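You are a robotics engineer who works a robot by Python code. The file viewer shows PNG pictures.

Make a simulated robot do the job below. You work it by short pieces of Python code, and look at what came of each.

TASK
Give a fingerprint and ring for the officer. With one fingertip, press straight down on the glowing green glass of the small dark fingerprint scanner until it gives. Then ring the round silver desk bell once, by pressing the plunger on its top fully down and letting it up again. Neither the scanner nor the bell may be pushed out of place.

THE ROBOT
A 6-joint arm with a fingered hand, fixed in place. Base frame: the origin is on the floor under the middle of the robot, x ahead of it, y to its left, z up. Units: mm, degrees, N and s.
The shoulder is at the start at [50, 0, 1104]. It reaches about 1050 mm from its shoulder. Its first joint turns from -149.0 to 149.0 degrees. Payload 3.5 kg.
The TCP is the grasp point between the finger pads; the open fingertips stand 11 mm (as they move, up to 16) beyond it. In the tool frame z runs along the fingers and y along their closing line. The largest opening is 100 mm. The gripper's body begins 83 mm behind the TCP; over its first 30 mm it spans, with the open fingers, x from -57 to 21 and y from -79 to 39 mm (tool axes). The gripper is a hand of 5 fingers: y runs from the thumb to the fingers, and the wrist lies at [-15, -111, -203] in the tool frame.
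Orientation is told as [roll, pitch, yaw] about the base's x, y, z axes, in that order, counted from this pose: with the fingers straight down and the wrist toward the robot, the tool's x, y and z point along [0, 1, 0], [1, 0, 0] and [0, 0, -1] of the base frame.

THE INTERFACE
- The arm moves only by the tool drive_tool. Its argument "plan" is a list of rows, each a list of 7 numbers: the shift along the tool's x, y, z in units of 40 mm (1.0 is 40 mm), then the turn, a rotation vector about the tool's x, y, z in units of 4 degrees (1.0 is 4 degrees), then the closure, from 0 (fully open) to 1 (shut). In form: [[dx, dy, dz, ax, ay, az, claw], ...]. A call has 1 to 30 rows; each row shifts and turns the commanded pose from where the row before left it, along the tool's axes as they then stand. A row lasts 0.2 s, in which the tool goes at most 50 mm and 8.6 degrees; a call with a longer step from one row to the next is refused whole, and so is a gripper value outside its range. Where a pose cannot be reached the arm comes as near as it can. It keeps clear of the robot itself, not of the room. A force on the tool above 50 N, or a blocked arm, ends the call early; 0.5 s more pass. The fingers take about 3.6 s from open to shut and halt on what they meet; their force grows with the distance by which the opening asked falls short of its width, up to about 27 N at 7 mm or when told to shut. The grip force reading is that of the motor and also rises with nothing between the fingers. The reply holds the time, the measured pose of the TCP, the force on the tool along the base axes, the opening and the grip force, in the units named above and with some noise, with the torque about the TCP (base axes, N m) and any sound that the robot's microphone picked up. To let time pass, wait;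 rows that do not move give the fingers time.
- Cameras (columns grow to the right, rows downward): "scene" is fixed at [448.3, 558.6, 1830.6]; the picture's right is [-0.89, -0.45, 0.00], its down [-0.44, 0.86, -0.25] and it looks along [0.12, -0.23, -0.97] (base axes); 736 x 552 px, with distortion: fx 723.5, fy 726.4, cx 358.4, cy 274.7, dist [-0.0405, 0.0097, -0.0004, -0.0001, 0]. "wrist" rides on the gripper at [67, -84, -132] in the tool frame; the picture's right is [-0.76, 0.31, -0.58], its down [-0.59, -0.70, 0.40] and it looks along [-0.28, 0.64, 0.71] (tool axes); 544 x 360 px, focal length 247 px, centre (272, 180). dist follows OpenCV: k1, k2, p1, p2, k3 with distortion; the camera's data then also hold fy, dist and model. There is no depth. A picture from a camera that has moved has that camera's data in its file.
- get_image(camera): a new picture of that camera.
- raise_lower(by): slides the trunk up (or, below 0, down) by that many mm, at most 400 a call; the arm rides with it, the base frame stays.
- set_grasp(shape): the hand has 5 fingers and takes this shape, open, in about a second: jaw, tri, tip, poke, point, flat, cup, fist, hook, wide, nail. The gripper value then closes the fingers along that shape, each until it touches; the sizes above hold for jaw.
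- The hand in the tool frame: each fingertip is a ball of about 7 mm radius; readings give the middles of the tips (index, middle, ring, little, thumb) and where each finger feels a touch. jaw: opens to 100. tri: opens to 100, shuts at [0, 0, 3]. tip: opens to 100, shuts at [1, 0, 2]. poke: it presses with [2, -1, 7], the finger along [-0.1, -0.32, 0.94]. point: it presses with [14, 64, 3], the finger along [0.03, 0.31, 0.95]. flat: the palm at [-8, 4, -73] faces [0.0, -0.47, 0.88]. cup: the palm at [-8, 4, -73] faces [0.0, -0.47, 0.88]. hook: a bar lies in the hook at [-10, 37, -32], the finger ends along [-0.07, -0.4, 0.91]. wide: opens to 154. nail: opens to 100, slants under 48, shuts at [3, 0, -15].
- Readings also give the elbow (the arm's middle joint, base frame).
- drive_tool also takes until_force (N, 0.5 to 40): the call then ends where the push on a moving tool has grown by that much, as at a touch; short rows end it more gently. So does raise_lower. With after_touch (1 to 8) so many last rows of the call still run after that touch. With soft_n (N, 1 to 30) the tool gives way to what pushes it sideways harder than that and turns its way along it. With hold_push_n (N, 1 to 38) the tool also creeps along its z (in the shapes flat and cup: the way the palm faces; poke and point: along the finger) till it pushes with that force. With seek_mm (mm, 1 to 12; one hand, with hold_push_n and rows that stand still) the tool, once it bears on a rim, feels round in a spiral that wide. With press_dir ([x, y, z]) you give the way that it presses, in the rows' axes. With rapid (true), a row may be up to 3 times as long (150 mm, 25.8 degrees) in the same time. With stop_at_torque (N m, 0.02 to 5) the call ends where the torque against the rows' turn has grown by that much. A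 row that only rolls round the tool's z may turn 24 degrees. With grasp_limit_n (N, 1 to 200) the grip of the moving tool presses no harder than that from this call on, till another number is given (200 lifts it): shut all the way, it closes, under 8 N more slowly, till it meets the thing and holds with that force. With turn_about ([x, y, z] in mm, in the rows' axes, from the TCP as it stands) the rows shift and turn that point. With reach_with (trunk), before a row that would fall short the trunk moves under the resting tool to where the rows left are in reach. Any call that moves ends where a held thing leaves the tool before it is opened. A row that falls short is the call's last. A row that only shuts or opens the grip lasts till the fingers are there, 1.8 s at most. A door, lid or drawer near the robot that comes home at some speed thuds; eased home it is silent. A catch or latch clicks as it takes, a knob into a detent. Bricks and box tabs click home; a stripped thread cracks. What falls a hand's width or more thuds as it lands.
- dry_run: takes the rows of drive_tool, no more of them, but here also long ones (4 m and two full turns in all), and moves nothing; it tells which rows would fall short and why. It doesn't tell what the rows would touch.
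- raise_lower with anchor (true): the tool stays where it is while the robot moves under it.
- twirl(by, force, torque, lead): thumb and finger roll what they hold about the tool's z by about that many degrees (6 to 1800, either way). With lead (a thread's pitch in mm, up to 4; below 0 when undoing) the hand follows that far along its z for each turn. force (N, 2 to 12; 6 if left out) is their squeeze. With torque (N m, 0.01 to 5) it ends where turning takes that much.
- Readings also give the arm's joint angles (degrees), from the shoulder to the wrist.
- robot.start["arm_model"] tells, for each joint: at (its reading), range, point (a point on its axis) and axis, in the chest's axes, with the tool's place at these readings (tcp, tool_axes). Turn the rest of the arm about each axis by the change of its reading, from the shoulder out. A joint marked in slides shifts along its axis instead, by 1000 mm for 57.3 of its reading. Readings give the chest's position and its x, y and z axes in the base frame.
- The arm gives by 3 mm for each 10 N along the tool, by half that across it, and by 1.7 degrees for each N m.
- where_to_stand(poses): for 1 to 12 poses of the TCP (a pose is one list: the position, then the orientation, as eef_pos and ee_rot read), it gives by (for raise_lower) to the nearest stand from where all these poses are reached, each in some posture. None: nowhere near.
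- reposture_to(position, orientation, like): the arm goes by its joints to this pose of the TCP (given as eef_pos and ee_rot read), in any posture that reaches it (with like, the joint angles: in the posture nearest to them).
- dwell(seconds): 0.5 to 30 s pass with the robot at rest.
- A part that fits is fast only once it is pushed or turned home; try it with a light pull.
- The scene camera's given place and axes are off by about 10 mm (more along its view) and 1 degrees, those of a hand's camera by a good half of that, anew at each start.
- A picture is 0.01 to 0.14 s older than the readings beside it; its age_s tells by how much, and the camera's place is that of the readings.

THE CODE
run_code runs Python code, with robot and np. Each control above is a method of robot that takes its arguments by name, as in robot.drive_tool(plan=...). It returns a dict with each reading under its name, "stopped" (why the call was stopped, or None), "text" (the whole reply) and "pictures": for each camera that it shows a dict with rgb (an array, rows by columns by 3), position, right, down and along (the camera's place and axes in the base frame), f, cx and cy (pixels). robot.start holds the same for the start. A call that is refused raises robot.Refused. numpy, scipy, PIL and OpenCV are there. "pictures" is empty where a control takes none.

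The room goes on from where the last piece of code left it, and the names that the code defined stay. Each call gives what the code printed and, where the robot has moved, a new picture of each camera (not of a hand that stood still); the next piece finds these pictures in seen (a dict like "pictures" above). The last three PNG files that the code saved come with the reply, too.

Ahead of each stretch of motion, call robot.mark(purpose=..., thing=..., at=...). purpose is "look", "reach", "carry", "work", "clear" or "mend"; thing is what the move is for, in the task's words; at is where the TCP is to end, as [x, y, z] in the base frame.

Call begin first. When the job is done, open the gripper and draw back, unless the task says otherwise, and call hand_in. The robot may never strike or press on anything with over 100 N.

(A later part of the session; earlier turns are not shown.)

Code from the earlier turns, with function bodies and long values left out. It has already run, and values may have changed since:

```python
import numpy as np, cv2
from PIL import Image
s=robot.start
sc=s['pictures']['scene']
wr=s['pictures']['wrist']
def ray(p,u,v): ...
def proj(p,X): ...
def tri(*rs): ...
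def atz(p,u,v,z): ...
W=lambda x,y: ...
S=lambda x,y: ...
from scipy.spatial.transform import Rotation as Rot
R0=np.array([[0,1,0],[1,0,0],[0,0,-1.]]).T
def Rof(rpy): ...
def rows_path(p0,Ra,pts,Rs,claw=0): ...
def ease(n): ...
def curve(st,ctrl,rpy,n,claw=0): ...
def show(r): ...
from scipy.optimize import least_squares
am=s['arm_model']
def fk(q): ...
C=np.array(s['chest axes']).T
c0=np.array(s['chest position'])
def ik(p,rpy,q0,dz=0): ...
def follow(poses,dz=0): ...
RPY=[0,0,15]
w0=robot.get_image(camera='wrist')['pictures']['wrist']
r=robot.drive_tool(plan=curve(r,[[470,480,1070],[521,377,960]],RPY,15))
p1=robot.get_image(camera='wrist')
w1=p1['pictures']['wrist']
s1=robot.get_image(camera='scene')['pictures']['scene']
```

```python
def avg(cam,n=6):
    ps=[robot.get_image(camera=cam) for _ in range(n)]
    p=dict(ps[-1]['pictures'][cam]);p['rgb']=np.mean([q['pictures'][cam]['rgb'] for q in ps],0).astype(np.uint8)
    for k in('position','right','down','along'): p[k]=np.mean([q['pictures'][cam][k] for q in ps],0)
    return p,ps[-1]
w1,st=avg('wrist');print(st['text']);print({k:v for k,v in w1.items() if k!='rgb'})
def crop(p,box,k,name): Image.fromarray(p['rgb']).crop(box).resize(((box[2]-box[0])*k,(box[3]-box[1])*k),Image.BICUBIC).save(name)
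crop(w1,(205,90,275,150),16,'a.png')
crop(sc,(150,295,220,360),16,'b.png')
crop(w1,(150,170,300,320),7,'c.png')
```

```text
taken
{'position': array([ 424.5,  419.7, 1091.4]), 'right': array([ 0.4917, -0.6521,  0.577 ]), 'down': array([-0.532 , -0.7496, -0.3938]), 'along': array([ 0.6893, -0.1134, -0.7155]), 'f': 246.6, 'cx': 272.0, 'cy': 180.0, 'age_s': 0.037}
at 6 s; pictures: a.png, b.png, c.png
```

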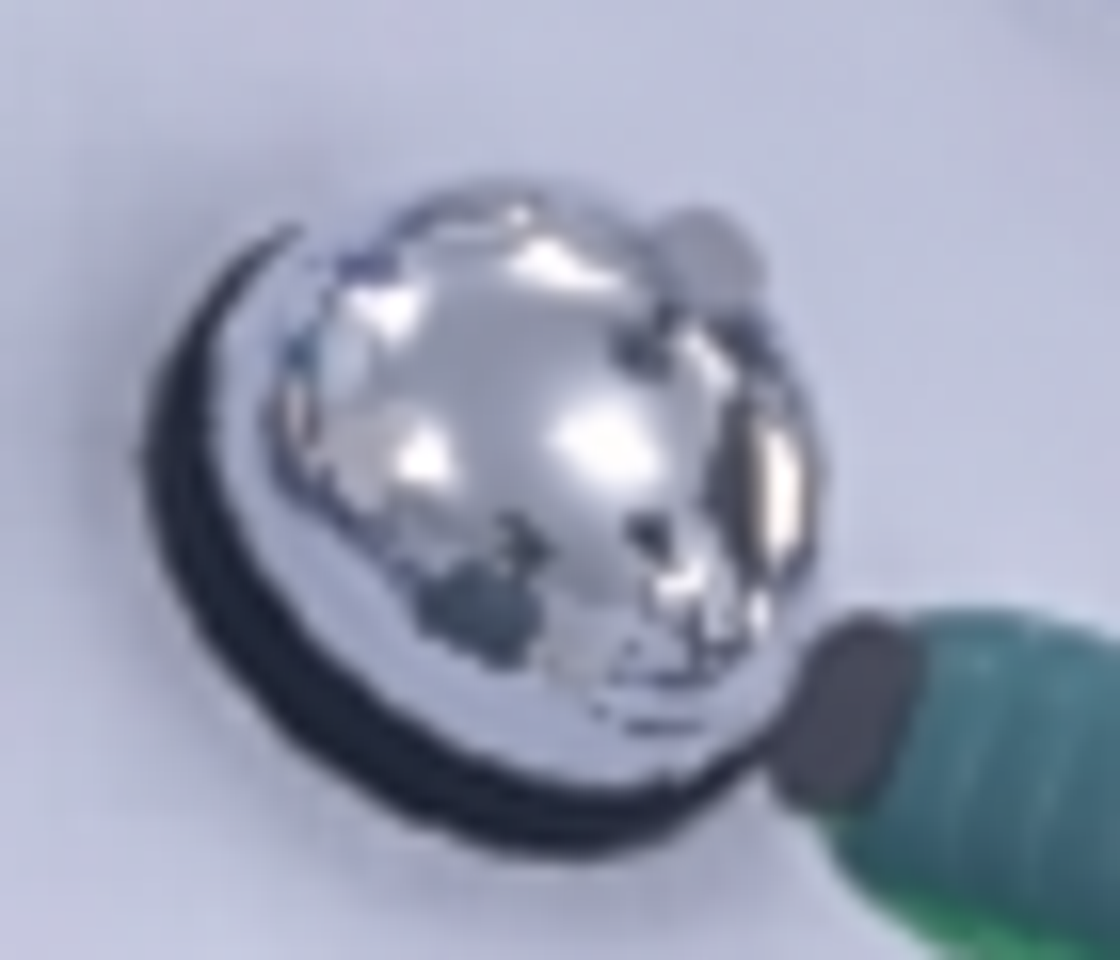

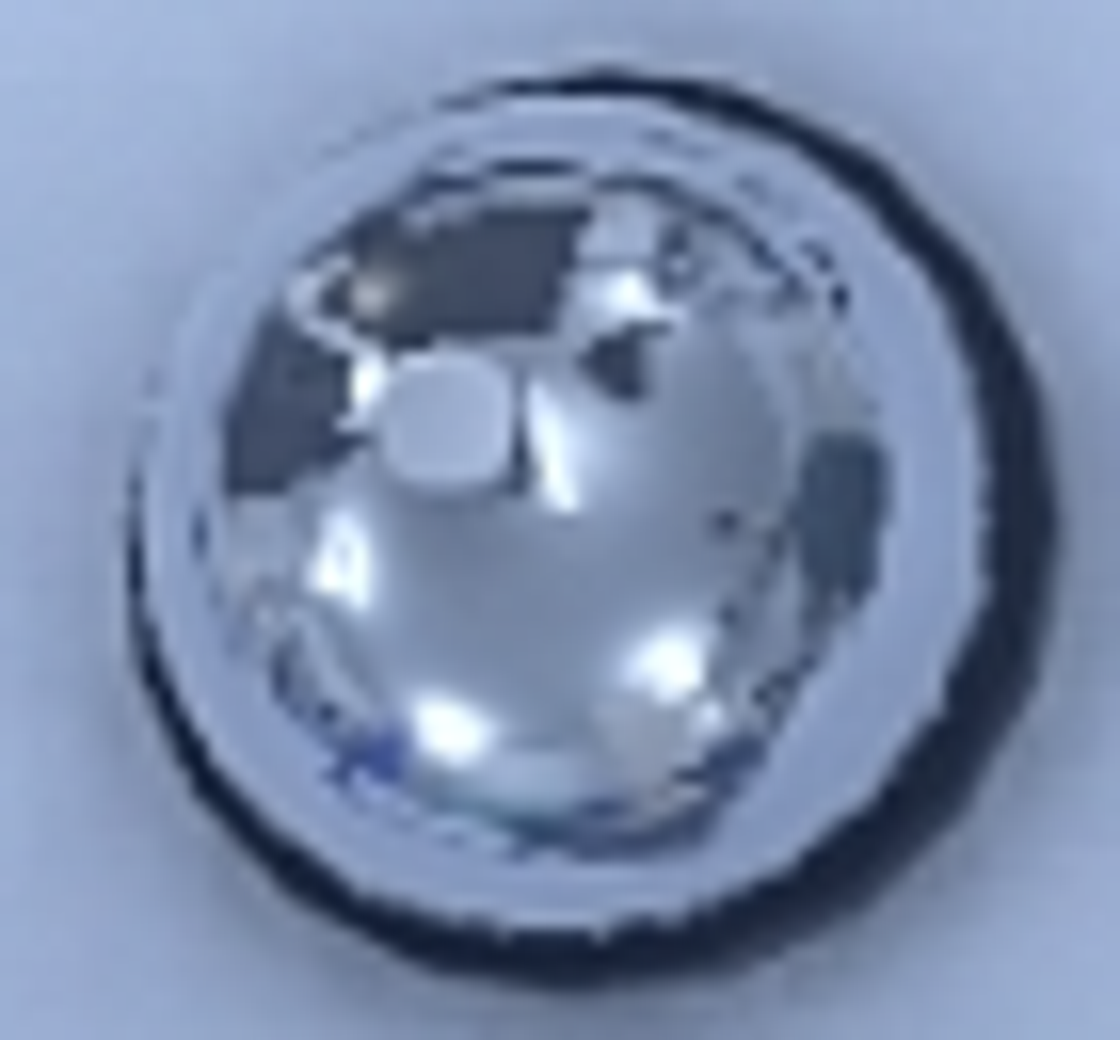

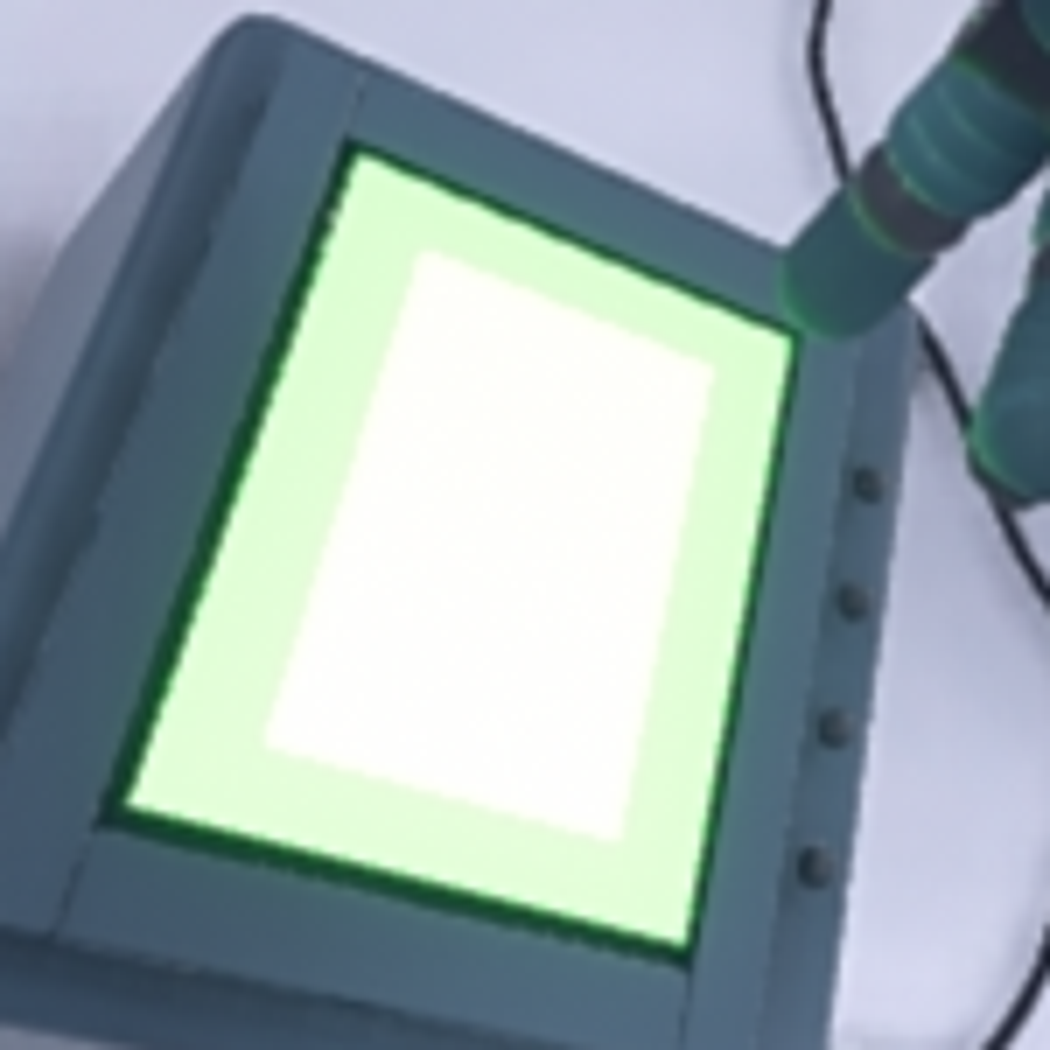

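```python
def Z(box,k): return lambda x,y:(box[0]+x/k-.5,box[1]+y/k-.5)
Cw=Z((150,170),7)
g={'g1':(S(836,452),Cw(358,150)),'g2':(S(835,229),Cw(795,340)),'g3':(S(1103,228),Cw(686,946)),'g4':(S(1106,451),Cw(123,804)),
'i1':(S(868,413),Cw(424,250)),'i2':(S(866,267),Cw(714,371)),'i3':(S(1072,265),Cw(620,840)),'i4':(S(1076,411),Cw(264,744))}
G={}
for k,(a,b) in g.items():
    G[k]=tri(ray(sc,*a),ray(w1,*b));print(k,G[k])
gc=np.mean([G[k][0] for k in G],0);print(gc)
pl_s=Z((150,295),16)(445,422);pl_w1=Z((205,90),16)(708,256)
print(tri(ray(sc,*pl_s),ray(w1,*pl_w1)),tri(ray(sc,*pl_s),ray(w1,*pl_w1),ray(wr,*W(668,296))))
print(st.keys())
Rr=Rof(r['ee_rot'])
for t in r['fingertips']:
    X=np.array(r['eef_pos'])+Rr@t;print(X.round(1),proj(w1,X),proj(s1,X))
print(Cw(838,282))
crop(s1,(310,230,430,350),9,'a.png')
```

```text
g1 (array([543. , 430.3, 886.8]), [1.1, 1.1])
g2 (array([578. , 365.1, 883.8]), [1.0, 1.0])
g3 (array([499.1, 328.3, 891.8]), [3.9, 3.9])
g4 (array([463. , 396.7, 921.1]), [0.1, 0.1])
i1 (array([539.1, 414.6, 889. ]), [0.8, 0.8])
i2 (array([562.5, 372.2, 885.4]), [0.9, 0.9])
i3 (array([501.8, 344.4, 894.7]), [3.0, 3.0])
i4 (array([477.4, 388.6, 911.9]), [0.7, 0.7])
[520.4875 380.025  895.5625]
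(array([772.2, 497.1, 809. ]), [1.9, 1.9]) (array([774.3, 498.2, 805.2]), [1.6, 3.1, 2.1])
dict_keys(['stopped', 'text', 'taken', 'pictures'])
[535.5 381.4 957. ] [274.74841316 211.43238183] [360.6754457  299.95541651]
[515.9 365.2 990.7] [311.03851555 235.66166755] [381.53247683 289.13785166]
[513.6 349.  999.7] [339.62932374 256.11288726] [389.58786397 276.30486084]
[ 517.8  338.7 1006.4] [363.15239505 261.86904348] [390.57781993 265.79828954]
[551.6 423.3 986.9] [271.86928997 135.59878206] [332.63289461 319.06103493]
(269.2142857142857, 209.78571428571428)
at 6 s; pictures: a.png
```

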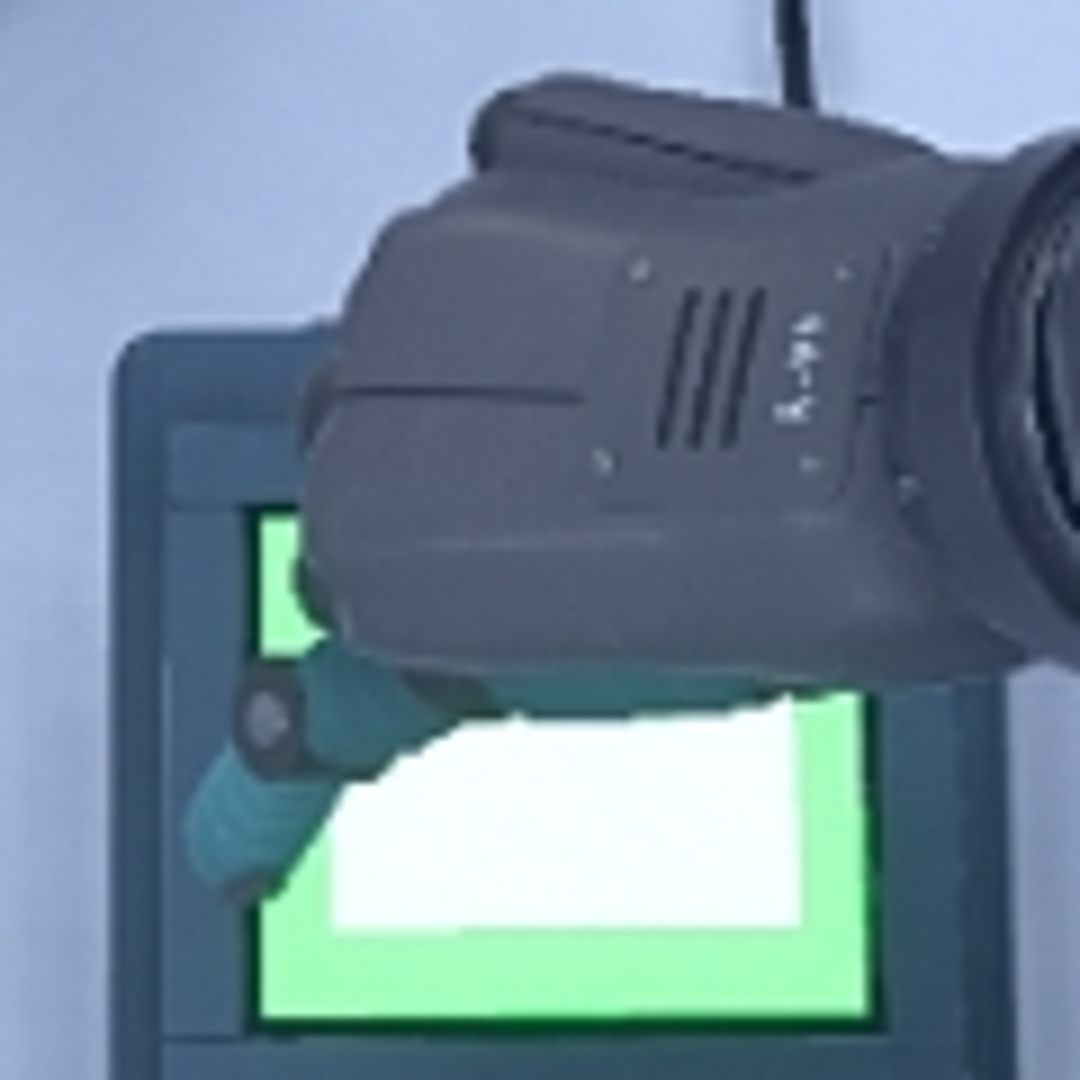

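```python
from scipy.ndimage import map_coordinates
def quad(p,init,chan,w=2.5):
    im=chan(p['rgb'].astype(float));P=np.array(init,float)
    for it in range(3):
        L=[]
        for i in range(4):
            a,b=P[i],P[(i+1)%4];d=(b-a)/np.linalg.norm(b-a);n=np.array([-d[1],d[0]]);E=[]
            for t in np.linspace(.2,.8,25):
                c=a+(b-a)*t;o=np.linspace(-w,w,41);q=c+o[:,None]*n
                v=map_coordinates(im,[q[:,1],q[:,0]],order=1);gr=np.diff(v)*np.sign(v[-1]-v[0]);gr=np.clip(gr,0,None)**2
                E.append(c+n*((o[1:]+o[:-1])/2@gr/gr.sum()))
            E=np.array(E);m=E.mean(0);nn=np.linalg.svd(E-m)[2][1];L.append(np.r_[nn,-nn@m])
        P=np.array([(lambda h:h[:2]/h[2])(np.cross(L[i-1],L[i])) for i in range(4)])
    return P
rb=lambda a:a[...,0]-a[...,2]; gg=lambda a:a[...,1]
T3=Z((0,0),3)
obs={} # name -> list of (pic,kind,uv,sigma)
def add(n,p,k,uv,sg=.5): obs.setdefault(n,[]).append((p,k,np.array(uv,float),sg))
for p,k,init in [(sc,'s',[S(302,717),(257,445),(237,478),(184,443)]),(wr,'w',[W(444,316),W(364,406),W(272,317),W(360,233)]),(w1,'w',[T3(511,292),T3(341,341),T3(263,241),T3(445,208)])]:
    Q=quad(p,init,rb,2);print(Q.round(1))
    for i in range(4): add('scr%d'%i,p,k,Q[i],.4)
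for p,k,j in[(sc,'s',0),(w1,'w',1)]:
    Q=quad(p,[g['g%d'%i][j] for i in(1,2,3,4)],gg,2);print(Q.round(1))
    for i in range(4): add('g%d'%i,p,k,Q[i],.4)
add('pl',sc,'s',pl_s);add('pl',w1,'w',pl_w1);add('pl',wr,'w',W(668,296),.8)
T2=Z((0,0),2)
add('blue',sc,'s',T2(115,479),.8);add('blue',wr,'w',W(733,195),.8);add('blue',w1,'w',T3(898,288),.8)
for i,(a,b) in enumerate(zip([S(882,168),S(939,168),S(996,168),S(1053,167)],[Cw(867,484),Cw(852,600),Cw(834,727),Cw(815,866)])):
    add('led%d'%i,sc,'s',a,.7);add('led%d'%i,w1,'w',b,.7)
add('tie',sc,'s',T2(731,185),1.5);add('tie',w1,'w',T3(1128,952),1.5)
known=[(w1,'w',np.array(r['eef_pos'])+Rr@r['fingertips'][0],np.array(Cw(838,282)),1.5)]
def corr(p,e):
    A=np.array([p['right'],p['down'],p['along']],float).T
    B=A@Rot.from_rotvec(np.radians(e[3:])).as_matrix()
    q=dict(p);q['position']=np.array(p['position'])+A@e[:3];q['right'],q['down'],q['along']=B.T;return q
extra=[]
def ba():
    names=list(obs);X0=[tri(*[ray(p,*uv) for p,k,uv,sg in obs[n]])[0] for n in names]
    def f(x):
        E={'s':x[:6],'w':x[6:12]};P=dict(zip(names,x[12:].reshape(-1,3)))
        res=[x[:6]/[7,7,12,.7,.7,.7],x[6:12]/[4,4,5,.5,.5,.5]]
        for n in names:
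            for p,k,uv,sg in obs[n]: res.append((proj(corr(p,E[k]),P[n])-uv)/sg)
        for p,k,X,uv,sg in known: res.append((proj(corr(p,E[k]),X)-uv)/sg)
        for pre in('g','led'):
            z=np.array([P[pre+str(i)][2] for i in range(4)]);res.append((z-z.mean())/.3)
        for h in extra: res.append(np.atleast_1d(h(P)))
        return np.concatenate(res)
    o=least_squares(f,np.r_[np.zeros(12),np.ravel(X0)],loss='soft_l1')
    sd=np.sqrt(np.diag(np.linalg.inv(o.jac.T@o.jac)))
    print('rms',np.sqrt(np.mean(o.fun**2)).round(2),'max',np.abs(o.fun).max().round(1),o.x[:12].round(2))
    P=dict(zip(names,o.x[12:].reshape(-1,3)))
    for n,d in zip(names,sd[12:].reshape(-1,3)): print(n,P[n].round(1),d.round(1))
    return {'s':o.x[:6],'w':o.x[6:12]},P
E,P=ba();gc=np.mean([P['g%d'%i] for i in range(4)],0);print(gc)
```

```text
[[204.9 408.8]
 [258.8 443.8]
 [236.5 479.1]
 [182.2 443.1]]
[[263.3 102.3]
 [250.4 117.1]
 [234.6 102.4]
 [249.4  88.7]]
[[169.6  97.2]
 [113.3 113.1]
 [ 86.3  79.8]
 [147.5  69.1]]
[[338.5 342.6]
 [338.5 287.1]
 [404.7 286.7]
 [405.9 342.4]]
[[200.7 191.4]
 [262.6 218. ]
 [247.4 304.7]
 [167.6 284.6]]
rms 0.24 max 1.1 [-1.46  1.38  4.05  0.48 -0.52  0.11  4.27  1.65 -1.37  0.23 -0.14  0.09]
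scr0 [699.7 587.6 754.1] [3.1 2.9 5.4]
scr1 [604.6 595.1 754.1] [2.8 2.7 5. ]
scr2 [609.3 653.2 753.8] [2.8 3.  5. ]
scr3 [704.4 645.5 754.1] [2.9 3.2 5.4]
g0 [556.8 427.3 867.2] [3.2 1.6 4.5]
g1 [592.3 359.2 867.2] [3.4 1.5 4.5]
g2 [511.7 317.5 867.2] [3.2 1.9 4.5]
g3 [476.5 385.7 867.2] [3.1 1.7 4.5]
pl [787.4 496.3 801.3] [4.1 2.3 5.6]
blue [1043.7  467.   747.7] [7.6 3.1 8. ]
led0 [589.5 331.2 859.8] [3.6 1.8 5. ]
led1 [572.  322.  859.8] [3.6 1.8 5. ]
led2 [554.2 313.  859.8] [3.5 1.9 5. ]
led3 [536.6 303.6 859.8] [3.4 2.1 5. ]
tie [724.   19.5 749.4] [ 7.1  7.4 10.8]
[534.35400742 372.42197076 867.16727139]
at 6 s; pictures: none, as the robot has not moved
```

```python
A_=lambda p:np.array([p['right'],p['down'],p['along']],float).T
Rs0=Rof(s['ee_rot']);Rtc=Rs0.T@A_(wr);ptc=Rs0.T@(wr['position']-np.array(s['eef_pos']))
def now():
    p=robot.get_image(camera='wrist')['pictures']['wrist'];R=Rot.from_matrix(A_(p)@Rtc.T).as_matrix()
    return {'eef_pos':(p['position']-R@ptc).round(1),'ee_rot':Rot.from_matrix(R@R0.T).as_euler('xyz',degrees=True).round(2)}
def tipof(r): return (np.array(r['eef_pos'])+Rof(r['ee_rot'])@r['fingertips'][0]).round(1)
st=now();print(st)
tip=np.array(r['fingertips'][0]);tgt=gc+[0,0,7+17]-Rof(RPY)@tip;print(tgt)
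robot.mark(purpose='reach',thing='green glass of the fingerprint scanner',at=[float(v) for v in (tgt-[0,0,17]).round()])
r=robot.drive_tool(plan=curve(st,[[tgt[0],tgt[1],930],tgt],RPY,5));show(r);print(tipof(r))
w2=robot.get_image(camera='wrist')['pictures']['wrist']
r=robot.drive_tool(plan=[[0,0,2/40,0,0,0,0]]*16,until_force=1.5);show(r);print(tipof(r))
```

```text
{'eef_pos': array([521.8, 375.8, 960.8]), 'ee_rot': array([-0.04,  0.13, 14.68])}
[522.28179283 367.63431634 892.66727139]
time: 7.3
eef_pos: [522.8, 367.5, 891.0]
ee_rot: [-0.2, 0.2, 15.4]
ft_force: [-0.2, -0.3, 0.5]
torque: [-0.02, -0.03, 0.0]
grip_width: 0.1
finger_force: 0.1
shape: poke
fingertips: [[0.0, 14.8, 2.6], [-9.2, -10.4, -32.0], [-24.3, -16.8, -41.0], [-35.3, -15.5, -47.7], [37.8, 39.0, -28.6]]
joint angles: [-41.1, 88.8, 0.0, 0.7, -18.3, -56.4, 31.6]
elbow: [344.9, 257.2, 1094.4]
joints allow a turn about the tool's z of: [100.0, -150.0]
trunk travel left (down, up): [-599.0, 111.0]
chest position: [-1.7, 0.9, 1103.5]
chest axes: [[1.0, 0.0, 0.001], [0.0, 1.0, -0.0014], [-0.001, 0.0014, 1.0]]
[537.1 371.4 888.3]
time: 8.8
eef_pos: [521.7, 367.6, 886.0]
ee_rot: [-0.2, 0.2, 15.4]
ft_force: [0.3, 0.3, 1.6]
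torque: [0.04, 0.0, -0.01]
grip_width: 0.1
finger_force: 0.1
shape: poke
fingertips: [[1.2, 14.2, 2.6], [-9.2, -10.4, -32.0], [-24.3, -16.8, -41.0], [-33.8, -15.0, -49.2], [37.8, 39.0, -28.6]]
touch: [[3.2, 18.5, 9.8], -, -, -, -]
joint angles: [-41.1, 88.3, 0.0, 0.7, -18.5, -55.8, 31.8]
elbow: [343.8, 257.6, 1092.4]
joints allow a turn about the tool's z of: [100.0, -150.0]
trunk travel left (down, up): [-599.0, 111.0]
chest position: [-1.7, 0.8, 1103.4]
chest axes: [[1.0, 0.0, 0.001], [0.0, 1.0, -0.0014], [-0.001, 0.0014, 1.0]]
stopped in row 5: the force on the tool changed by as much as was asked; the commanded pose now lies on the row's line, as far along as the tool got
[535.1 372.5 883.3]
at 9 s; pictures: scene, wrist
```

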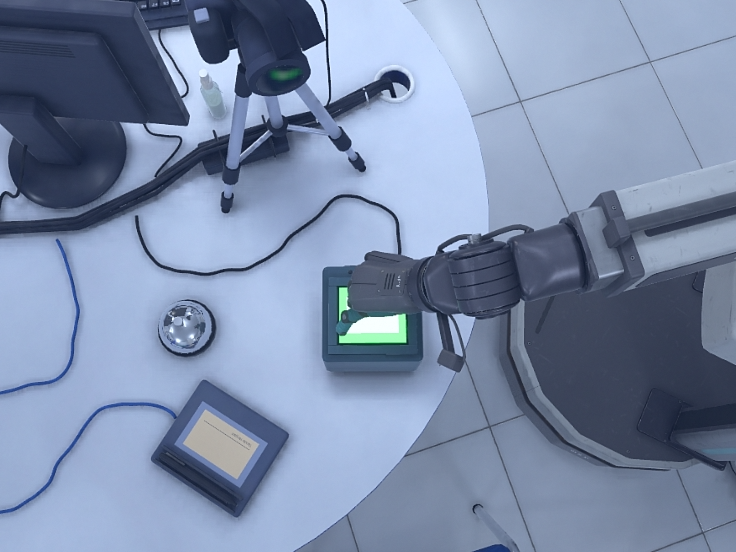

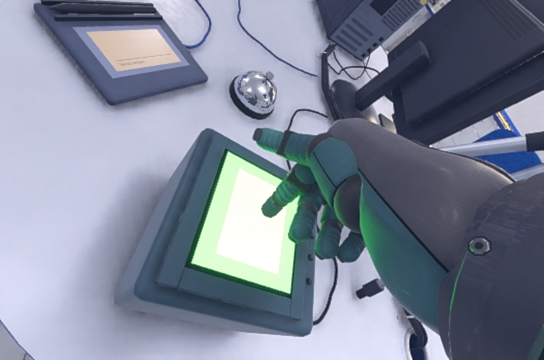

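```python
r_touch=r
w3,_=avg('wrist',4);st3=now();print(st3)
robot.mark(purpose='work',thing='green glass of the fingerprint scanner',at=[522,368,879])
r=robot.drive_tool(plan=[[0,0,1/40,0,0,0,0]]*14,until_force=8);show(r);print(tipof(r))
w4,_=avg('wrist',4);print(now())
crop(w3,(170,130,330,320),6,'a.png');crop(w4,(170,130,330,320),6,'b.png')
```

```text
{'eef_pos': array([522.3, 368.8, 886.7]), 'ee_rot': array([-0.13,  0.03, 15.19])}
time: 10.7
eef_pos: [523.9, 368.5, 885.1]
ee_rot: [-0.2, -0.2, 15.3]
ft_force: [0.3, 0.4, 1.9]
torque: [0.02, -0.04, 0.04]
grip_width: 0.1
finger_force: 0.1
shape: poke
fingertips: [[2.3, 6.5, 2.4], [-9.2, -10.4, -32.0], [-24.3, -16.8, -41.0], [-33.3, -15.9, -48.0], [37.4, 39.4, -29.1]]
touch: [[3.9, 10.3, 9.1], -, -, -, -]
joint angles: [-41.1, 88.0, 0.0, 0.7, -18.8, -55.1, 32.1]
elbow: [346.5, 257.9, 1088.0]
joints allow a turn about the tool's z of: [100.0, -150.0]
trunk travel left (down, up): [-599.0, 111.0]
chest position: [-1.8, 0.8, 1103.4]
chest axes: [[1.0, 0.0, 0.0011], [0.0, 1.0, -0.0013], [-0.0011, 0.0013, 1.0]]
heard: click
stopped in row 7: the force on the tool changed by as much as was asked; the commanded pose now lies on the row's line, as far along as the tool got
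[529.6 372.4 882.7]
{'eef_pos': array([523.1, 367.3, 886.6]), 'ee_rot': array([-0.04, -0.58, 15.2 ])}
at 11 s; pictures: scene, wrist, a.png, b.png
```

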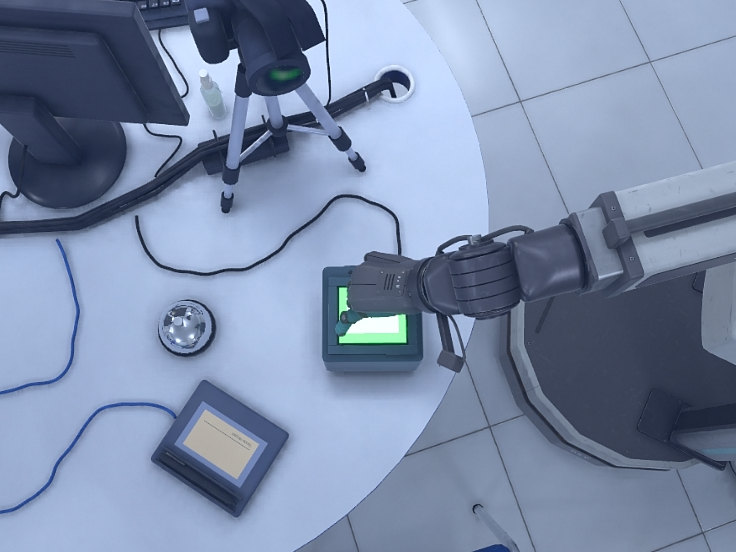

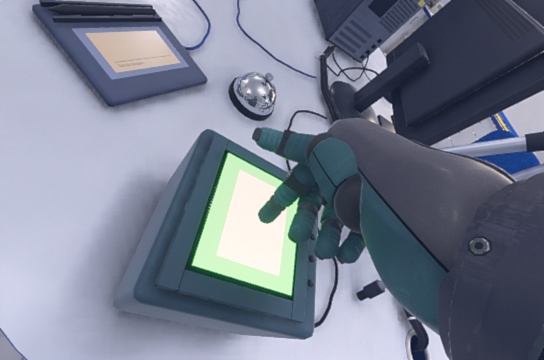

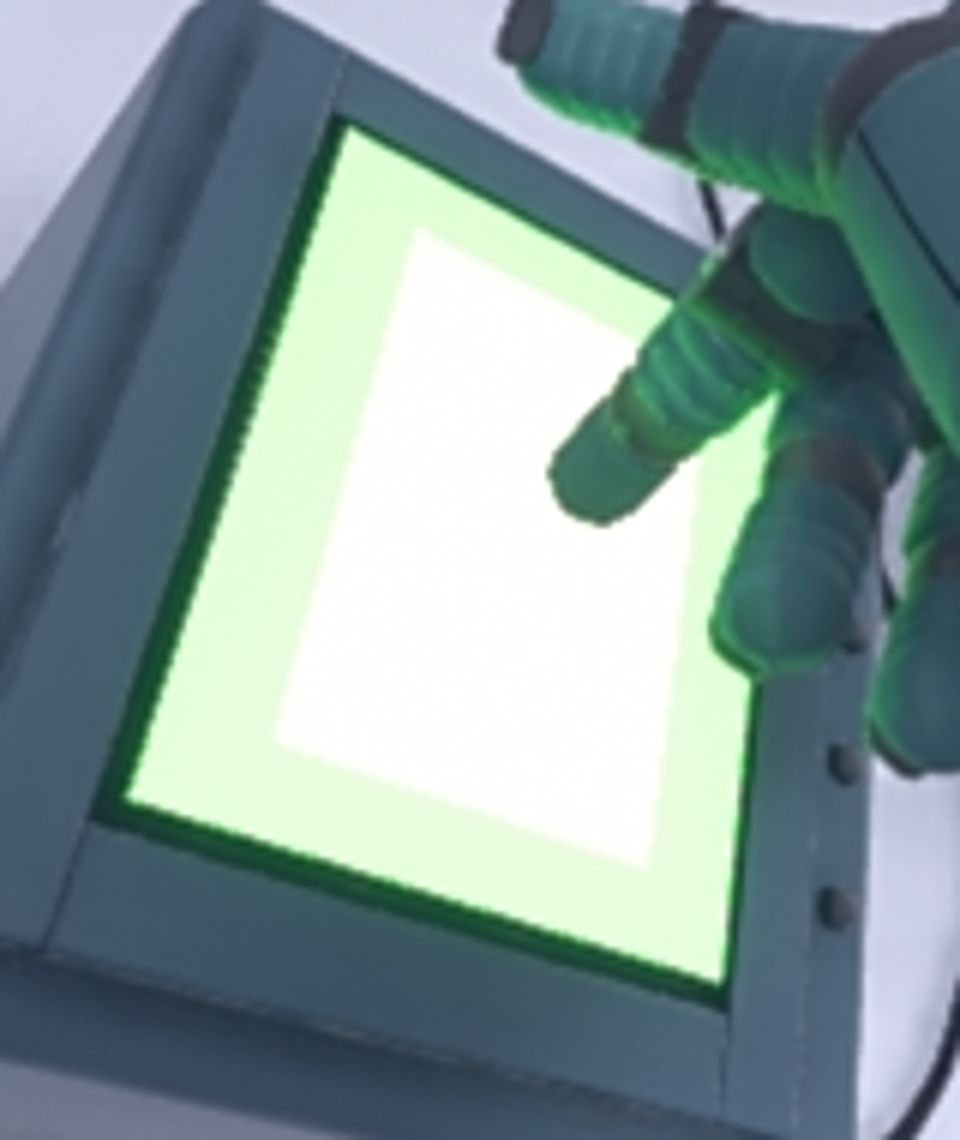

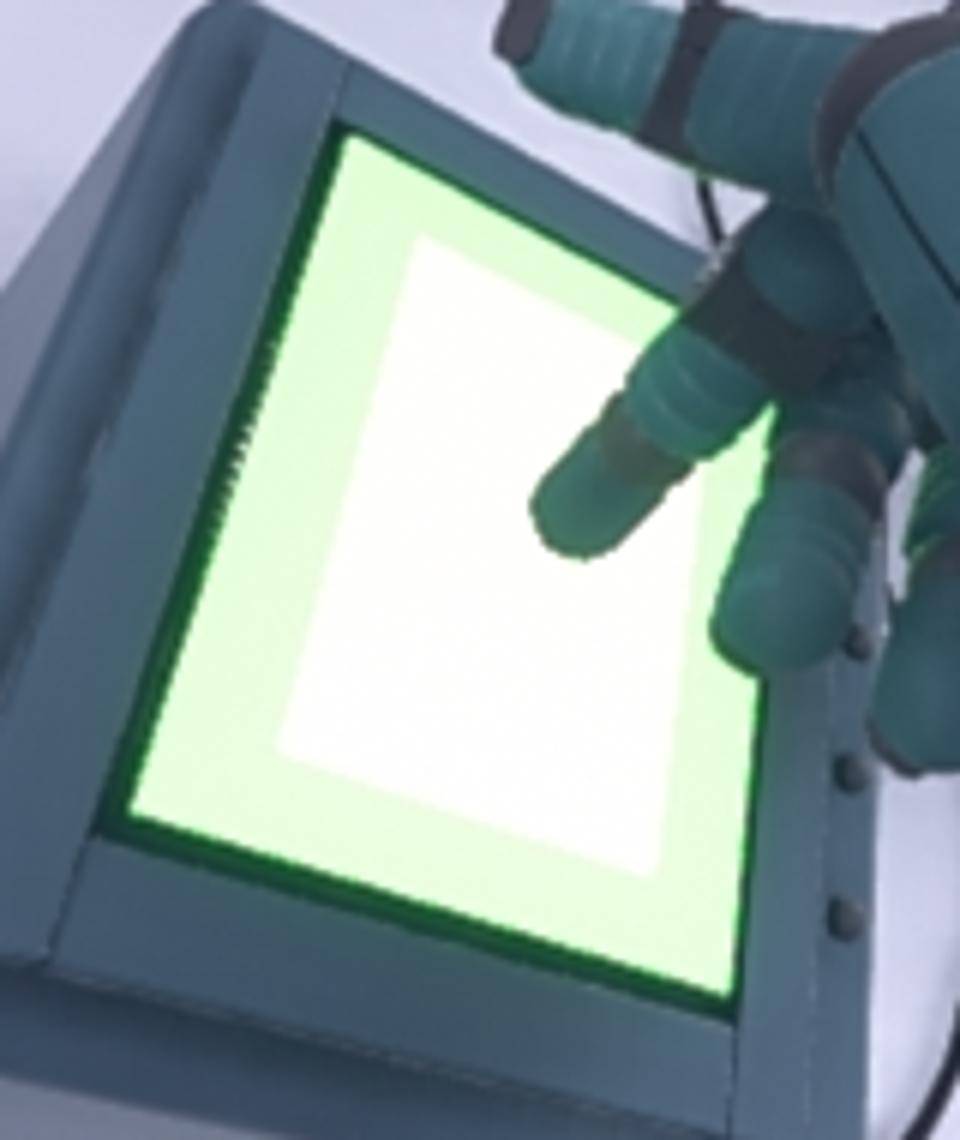

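```python
crop(w3,(220,60,290,125),16,'a.png')
crop(w2,(220,60,290,125),16,'b.png')
Image.fromarray(w3['rgb']).resize((1632,1080),Image.LANCZOS).save('c.png')
```

```text
at 11 s; pictures: a.png, b.png, c.png
```

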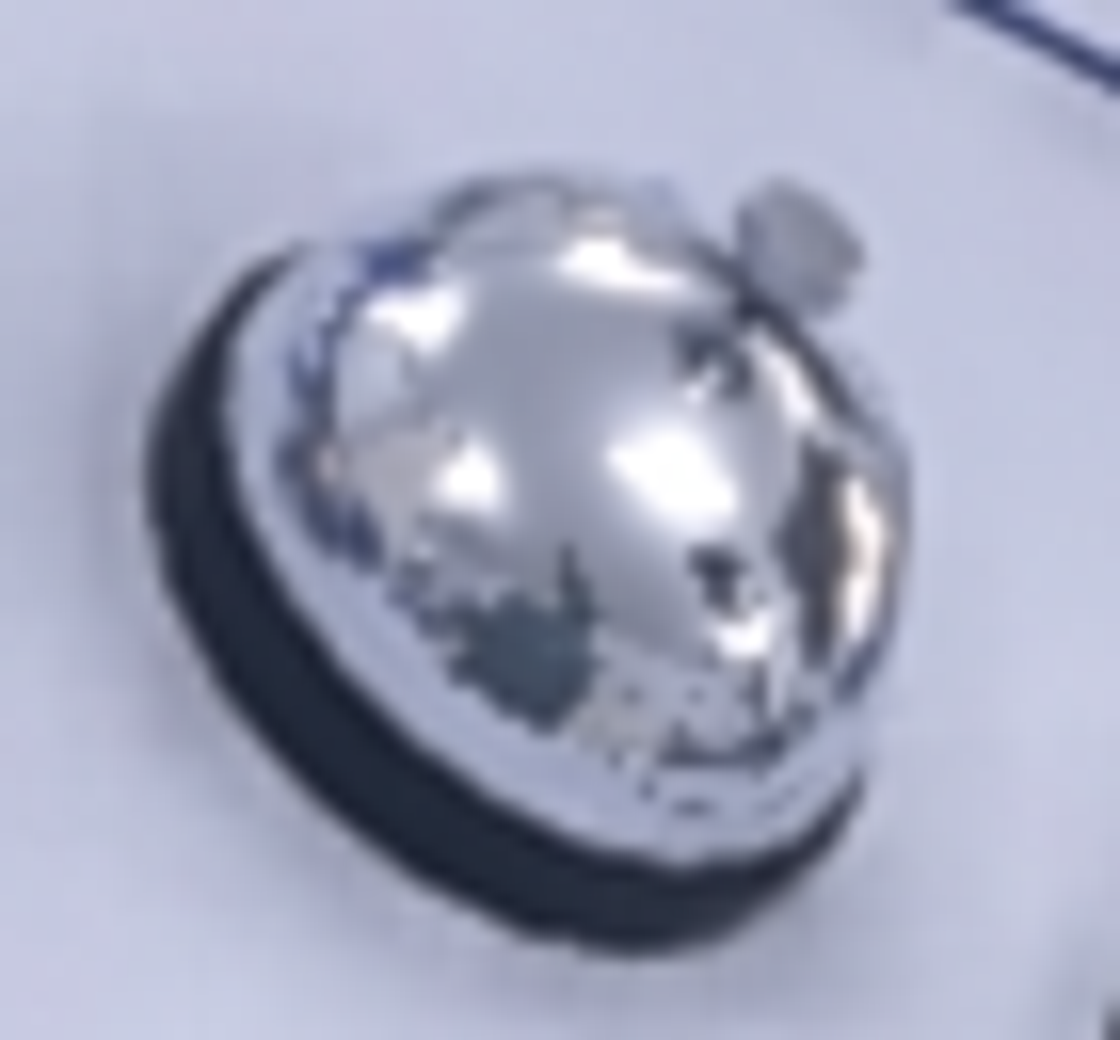

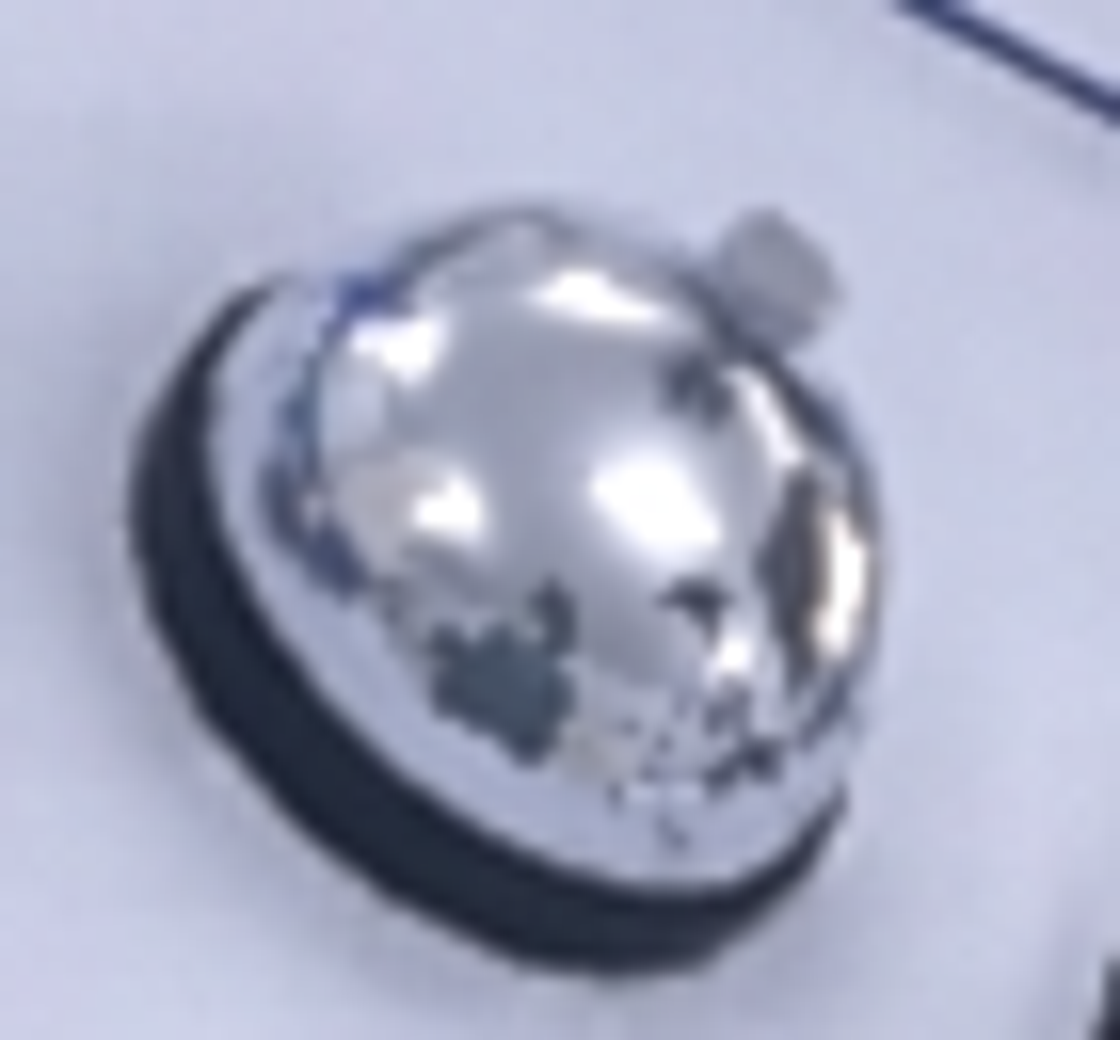

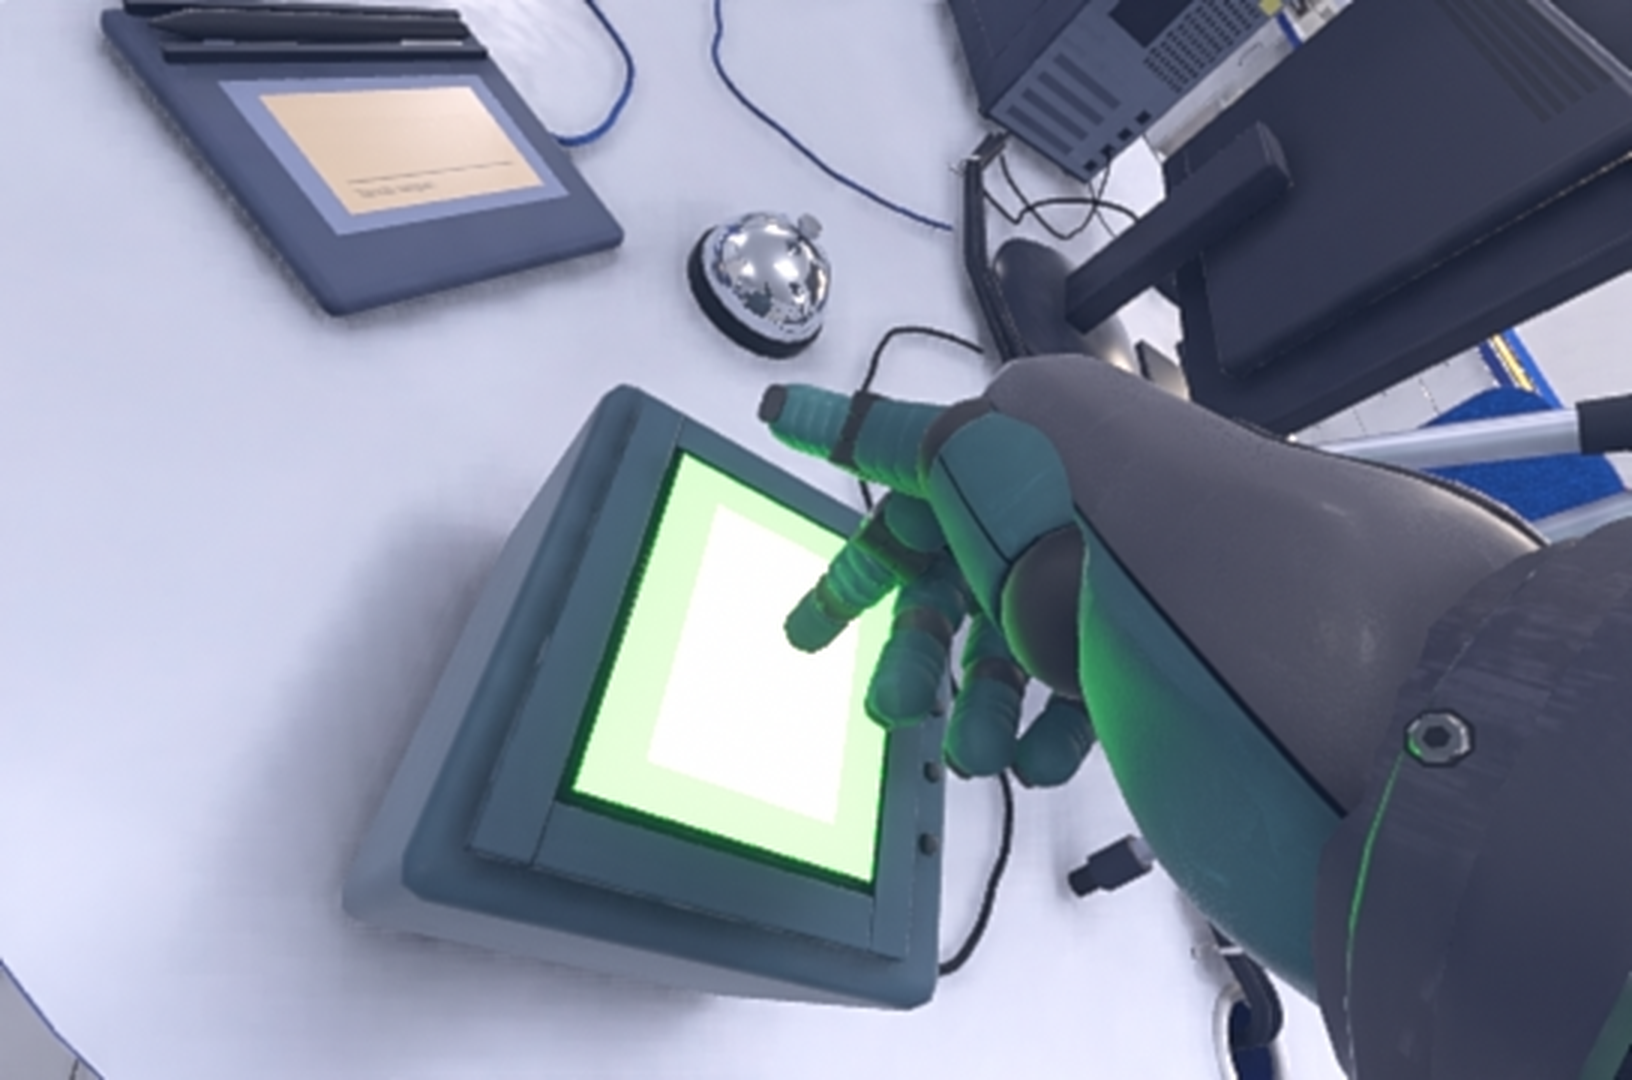

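```python
Q=quad(w3,[T3(543,183),T3(351,215),T3(259,95),T3(471,87)],rb,2)
for i in range(4): add('scr%d'%i,w3,'w',Q[i],.6)
C3=Z((170,130),6)
add('g0',w3,'w',C3(347,125),.6);add('g2',w3,'w',C3(723,987),.6);add('g3',w3,'w',C3(125,797),.6)
add('pl',w3,'w',Z((220,60),16)(800,247),.6);add('blue',w3,'w',T3(952,229),.8)
add('led2',w3,'w',C3(845,764),.8);add('led3',w3,'w',C3(835,908),.8)
add('blk',w3,'w',T3(983,351),.8);add('blk',sc,'s',T2(274,432),.8);add('blk',wr,'w',W(803,347),.8)
E,P=ba()
extra.append(lambda P:(P['g0'][2]-875.5)/1.5)
E,P=ba()
for rpy in([0,0,15],[0,-10,25],[0,-15,30]):
    print(ik(P['pl']+[0,0,0],rpy,r['joint angles']).round(1))
    print(robot.dry_run(plan=rows_path(r['eef_pos'],Rof(r['ee_rot']),[[530,372,920],[640,430,930],P['pl']+[0,0,60],P['pl']+[0,0,-5]],[Rof(RPY),Rof(rpy),Rof(rpy),Rof(rpy)]))['text'])
```

```text
rms 0.35 max 1.9 [-0.41 -1.72  1.07  0.23 -0.64  0.4   5.38  2.76 -1.28  0.59 -0.44  0.95]
scr0 [701.  590.  757.8] [2.9 1.7 4.2]
scr1 [606.  597.9 757.8] [2.8 1.7 4.1]
scr2 [610.9 655.9 758.5] [2.7 1.8 4. ]
scr3 [705.9 647.7 758.9] [2.8 1.9 4.2]
g0 [558.1 429.  866.3] [3.  1.4 3.9]
g1 [593.  360.4 866.2] [3.2 1.4 3.9]
g2 [511.7 319.3 866.2] [3.2 1.6 3.9]
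g3 [477.  387.7 866.2] [3.  1.5 3.9]
pl [789.  497.8 802.7] [3.4 1.5 4.2]
blue [1045.4  467.8  749.9] [5.3 2.1 5.1]
led0 [590.2 332.3 857.9] [3.4 1.6 4.1]
led1 [572.5 323.2 857.9] [3.3 1.6 4.1]
led2 [554.8 314.2 857.9] [3.3 1.6 4.1]
led3 [536.8 305.2 857.9] [3.3 1.7 4.1]
tie [726.1  16.7 739.2] [6.1 6.4 8.9]
blk [951.6 377.5 749.9] [5.  1.9 5.1]
rms 0.42 max 2.3 [  2.14  -1.06  -7.09   0.14  -0.5    0.64   5.46   1.02 -11.65   0.45
  -0.32   1.08]
scr0 [695.3 590.9 766.2] [2.1 1.7 2.7]
scr1 [600.4 599.3 766. ] [2.  1.7 2.6]
scr2 [605.6 657.3 766.6] [2.  1.8 2.6]
scr3 [700.4 648.6 767.2] [2.1 1.9 2.7]
g0 [551.8 430.7 874.8] [2.  1.3 1.7]
g1 [586.4 362.1 874.7] [2.1 1.3 1.8]
g2 [505.  321.4 874.7] [2.2 1.4 1.8]
g3 [470.7 389.8 874.7] [2.1 1.3 1.8]
pl [782.7 498.5 811.2] [2.5 1.6 2.6]
blue [1037.9  467.4  758.8] [4.5 2.1 3.8]
led0 [583.5 334.  866.4] [2.3 1.5 2.2]
led1 [565.8 325.  866.4] [2.3 1.5 2.2]
led2 [548.  316.1 866.4] [2.3 1.5 2.2]
led3 [530.1 307.1 866.4] [2.3 1.5 2.2]
tie [717.1  19.3 749.1] [5.1 6.2 7.9]
blk [944.  377.8 758.8] [4.2 1.9 3.8]
[-35.9  83.3   0.   17.2 -16.4 -49.4  27.8]
every row is in reach
fingertips at the last pose, as now bent (base frame): [[787.0, 502.0, 801.0], [773.0, 487.0, 835.0], [771.0, 471.0, 844.0], [775.0, 461.0, 851.0], [809.0, 545.0, 833.0]]
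[-34.8  81.3  -0.   15.4 -12.5 -35.4  17. ]
every row is in reach
fingertips at the last pose, as now bent (base frame): [[787.0, 503.0, 803.0], [770.0, 483.0, 833.0], [770.0, 466.0, 841.0], [774.0, 457.0, 848.0], [795.0, 547.0, 839.0]]
[-33.9  80.1   0.   14.6  -6.6 -28.4   8.3]
every row is in reach
fingertips at the last pose, as now bent (base frame): [[786.0, 504.0, 803.0], [769.0, 481.0, 831.0], [770.0, 464.0, 839.0], [774.0, 455.0, 846.0], [788.0, 546.0, 842.0]]
at 11 s; pictures: scene, wrist
```

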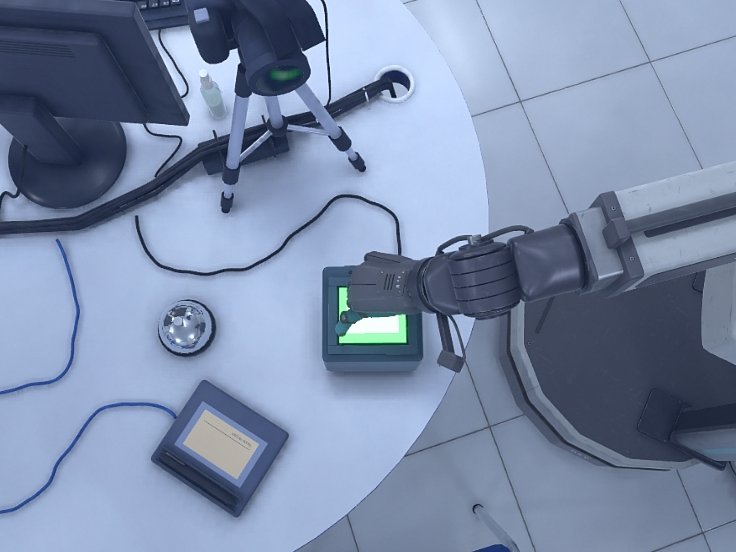

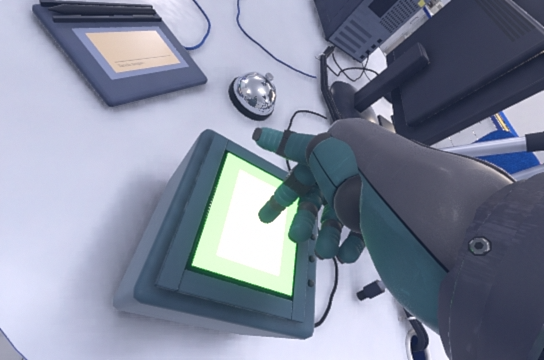

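```python
fd=np.array([-0.09,-0.28,0.955]);fd/=np.linalg.norm(fd)
Rb=Rof([0,0,20]);v=Rb@fd;ax=np.cross(v,[0,0,-1]);Rb=Rot.from_rotvec(ax/np.linalg.norm(ax)*np.arcsin(np.linalg.norm(ax))).as_matrix()@Rb
RPYB=Rot.from_matrix(Rb@R0.T).as_euler('xyz',degrees=True);print(RPYB)
tipn=np.array([2,9,2.5])
hov=P['pl']+[0,0,7+40]-Rb@tipn;print(hov)
st={'eef_pos':np.array([522.3,367.8,886.]),'ee_rot':[0,0,15.2]}
plan=curve(st,[[522,368,965],[560,388,945],[hov[0],hov[1],950],hov],RPYB,16)
d=robot.dry_run(plan=plan+[[*(Rb.T@[0,0,-55]/40),0,0,0,0]]);print(d['text']);print(ik(hov-[0,0,50],RPYB,r['joint angles']).round(1))
print(np.round(plan,2)[:4])
if d['text'].startswith('every row'):
    robot.mark(purpose='reach',thing='plunger of the desk bell',at=[float(x) for x in hov.round()])
    r=robot.drive_tool(plan=plan);show(r);print(tipof(r))
```

```text
[  5.38370168 -16.27254331  19.22975303]
[774.62104189 493.3446669  857.84958237]
every row is in reach
fingertips at the last pose, as now bent (base frame): [[781.0, 499.0, 800.0], [761.0, 476.0, 827.0], [759.0, 459.0, 832.0], [761.0, 449.0, 838.0], [790.0, 537.0, 842.0]]
[-35.   79.2   0.   13.9 -18.4 -27.4  29.2]
[[ 0.    0.01 -0.27 -0.15  0.05 -0.04  0.  ]
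 [ 0.01  0.05 -0.29 -0.19  0.07 -0.06  0.  ]
 [ 0.03  0.11 -0.28 -0.22  0.08 -0.07  0.  ]
 [ 0.04  0.21 -0.23 -0.25  0.09 -0.08  0.  ]]
time: 14.4
eef_pos: [774.0, 494.8, 855.0]
ee_rot: [5.4, -16.2, 19.6]
ft_force: [-0.4, 0.5, 0.9]
torque: [-0.03, 0.02, -0.03]
grip_width: 0.1
finger_force: 0.1
shape: poke
fingertips: [[1.4, 8.7, 1.9], [-9.2, -10.4, -32.0], [-24.3, -16.8, -41.0], [-33.3, -15.9, -48.0], [36.7, 39.4, -29.2]]
joint angles: [-34.9, 83.0, 0.0, 13.5, -15.5, -30.9, 25.8]
elbow: [551.5, 351.7, 1027.8]
joints allow a turn about the tool's z of: [70.0, -90.0]
trunk travel left (down, up): [-599.0, 111.0]
chest position: [-0.8, 2.1, 1103.5]
chest axes: [[1.0, 0.0, 0.0005], [0.0, 1.0, -0.0016], [-0.0005, 0.0016, 1.0]]
[781.8 499.2 855.7]
at 14 s; pictures: scene, wrist
```

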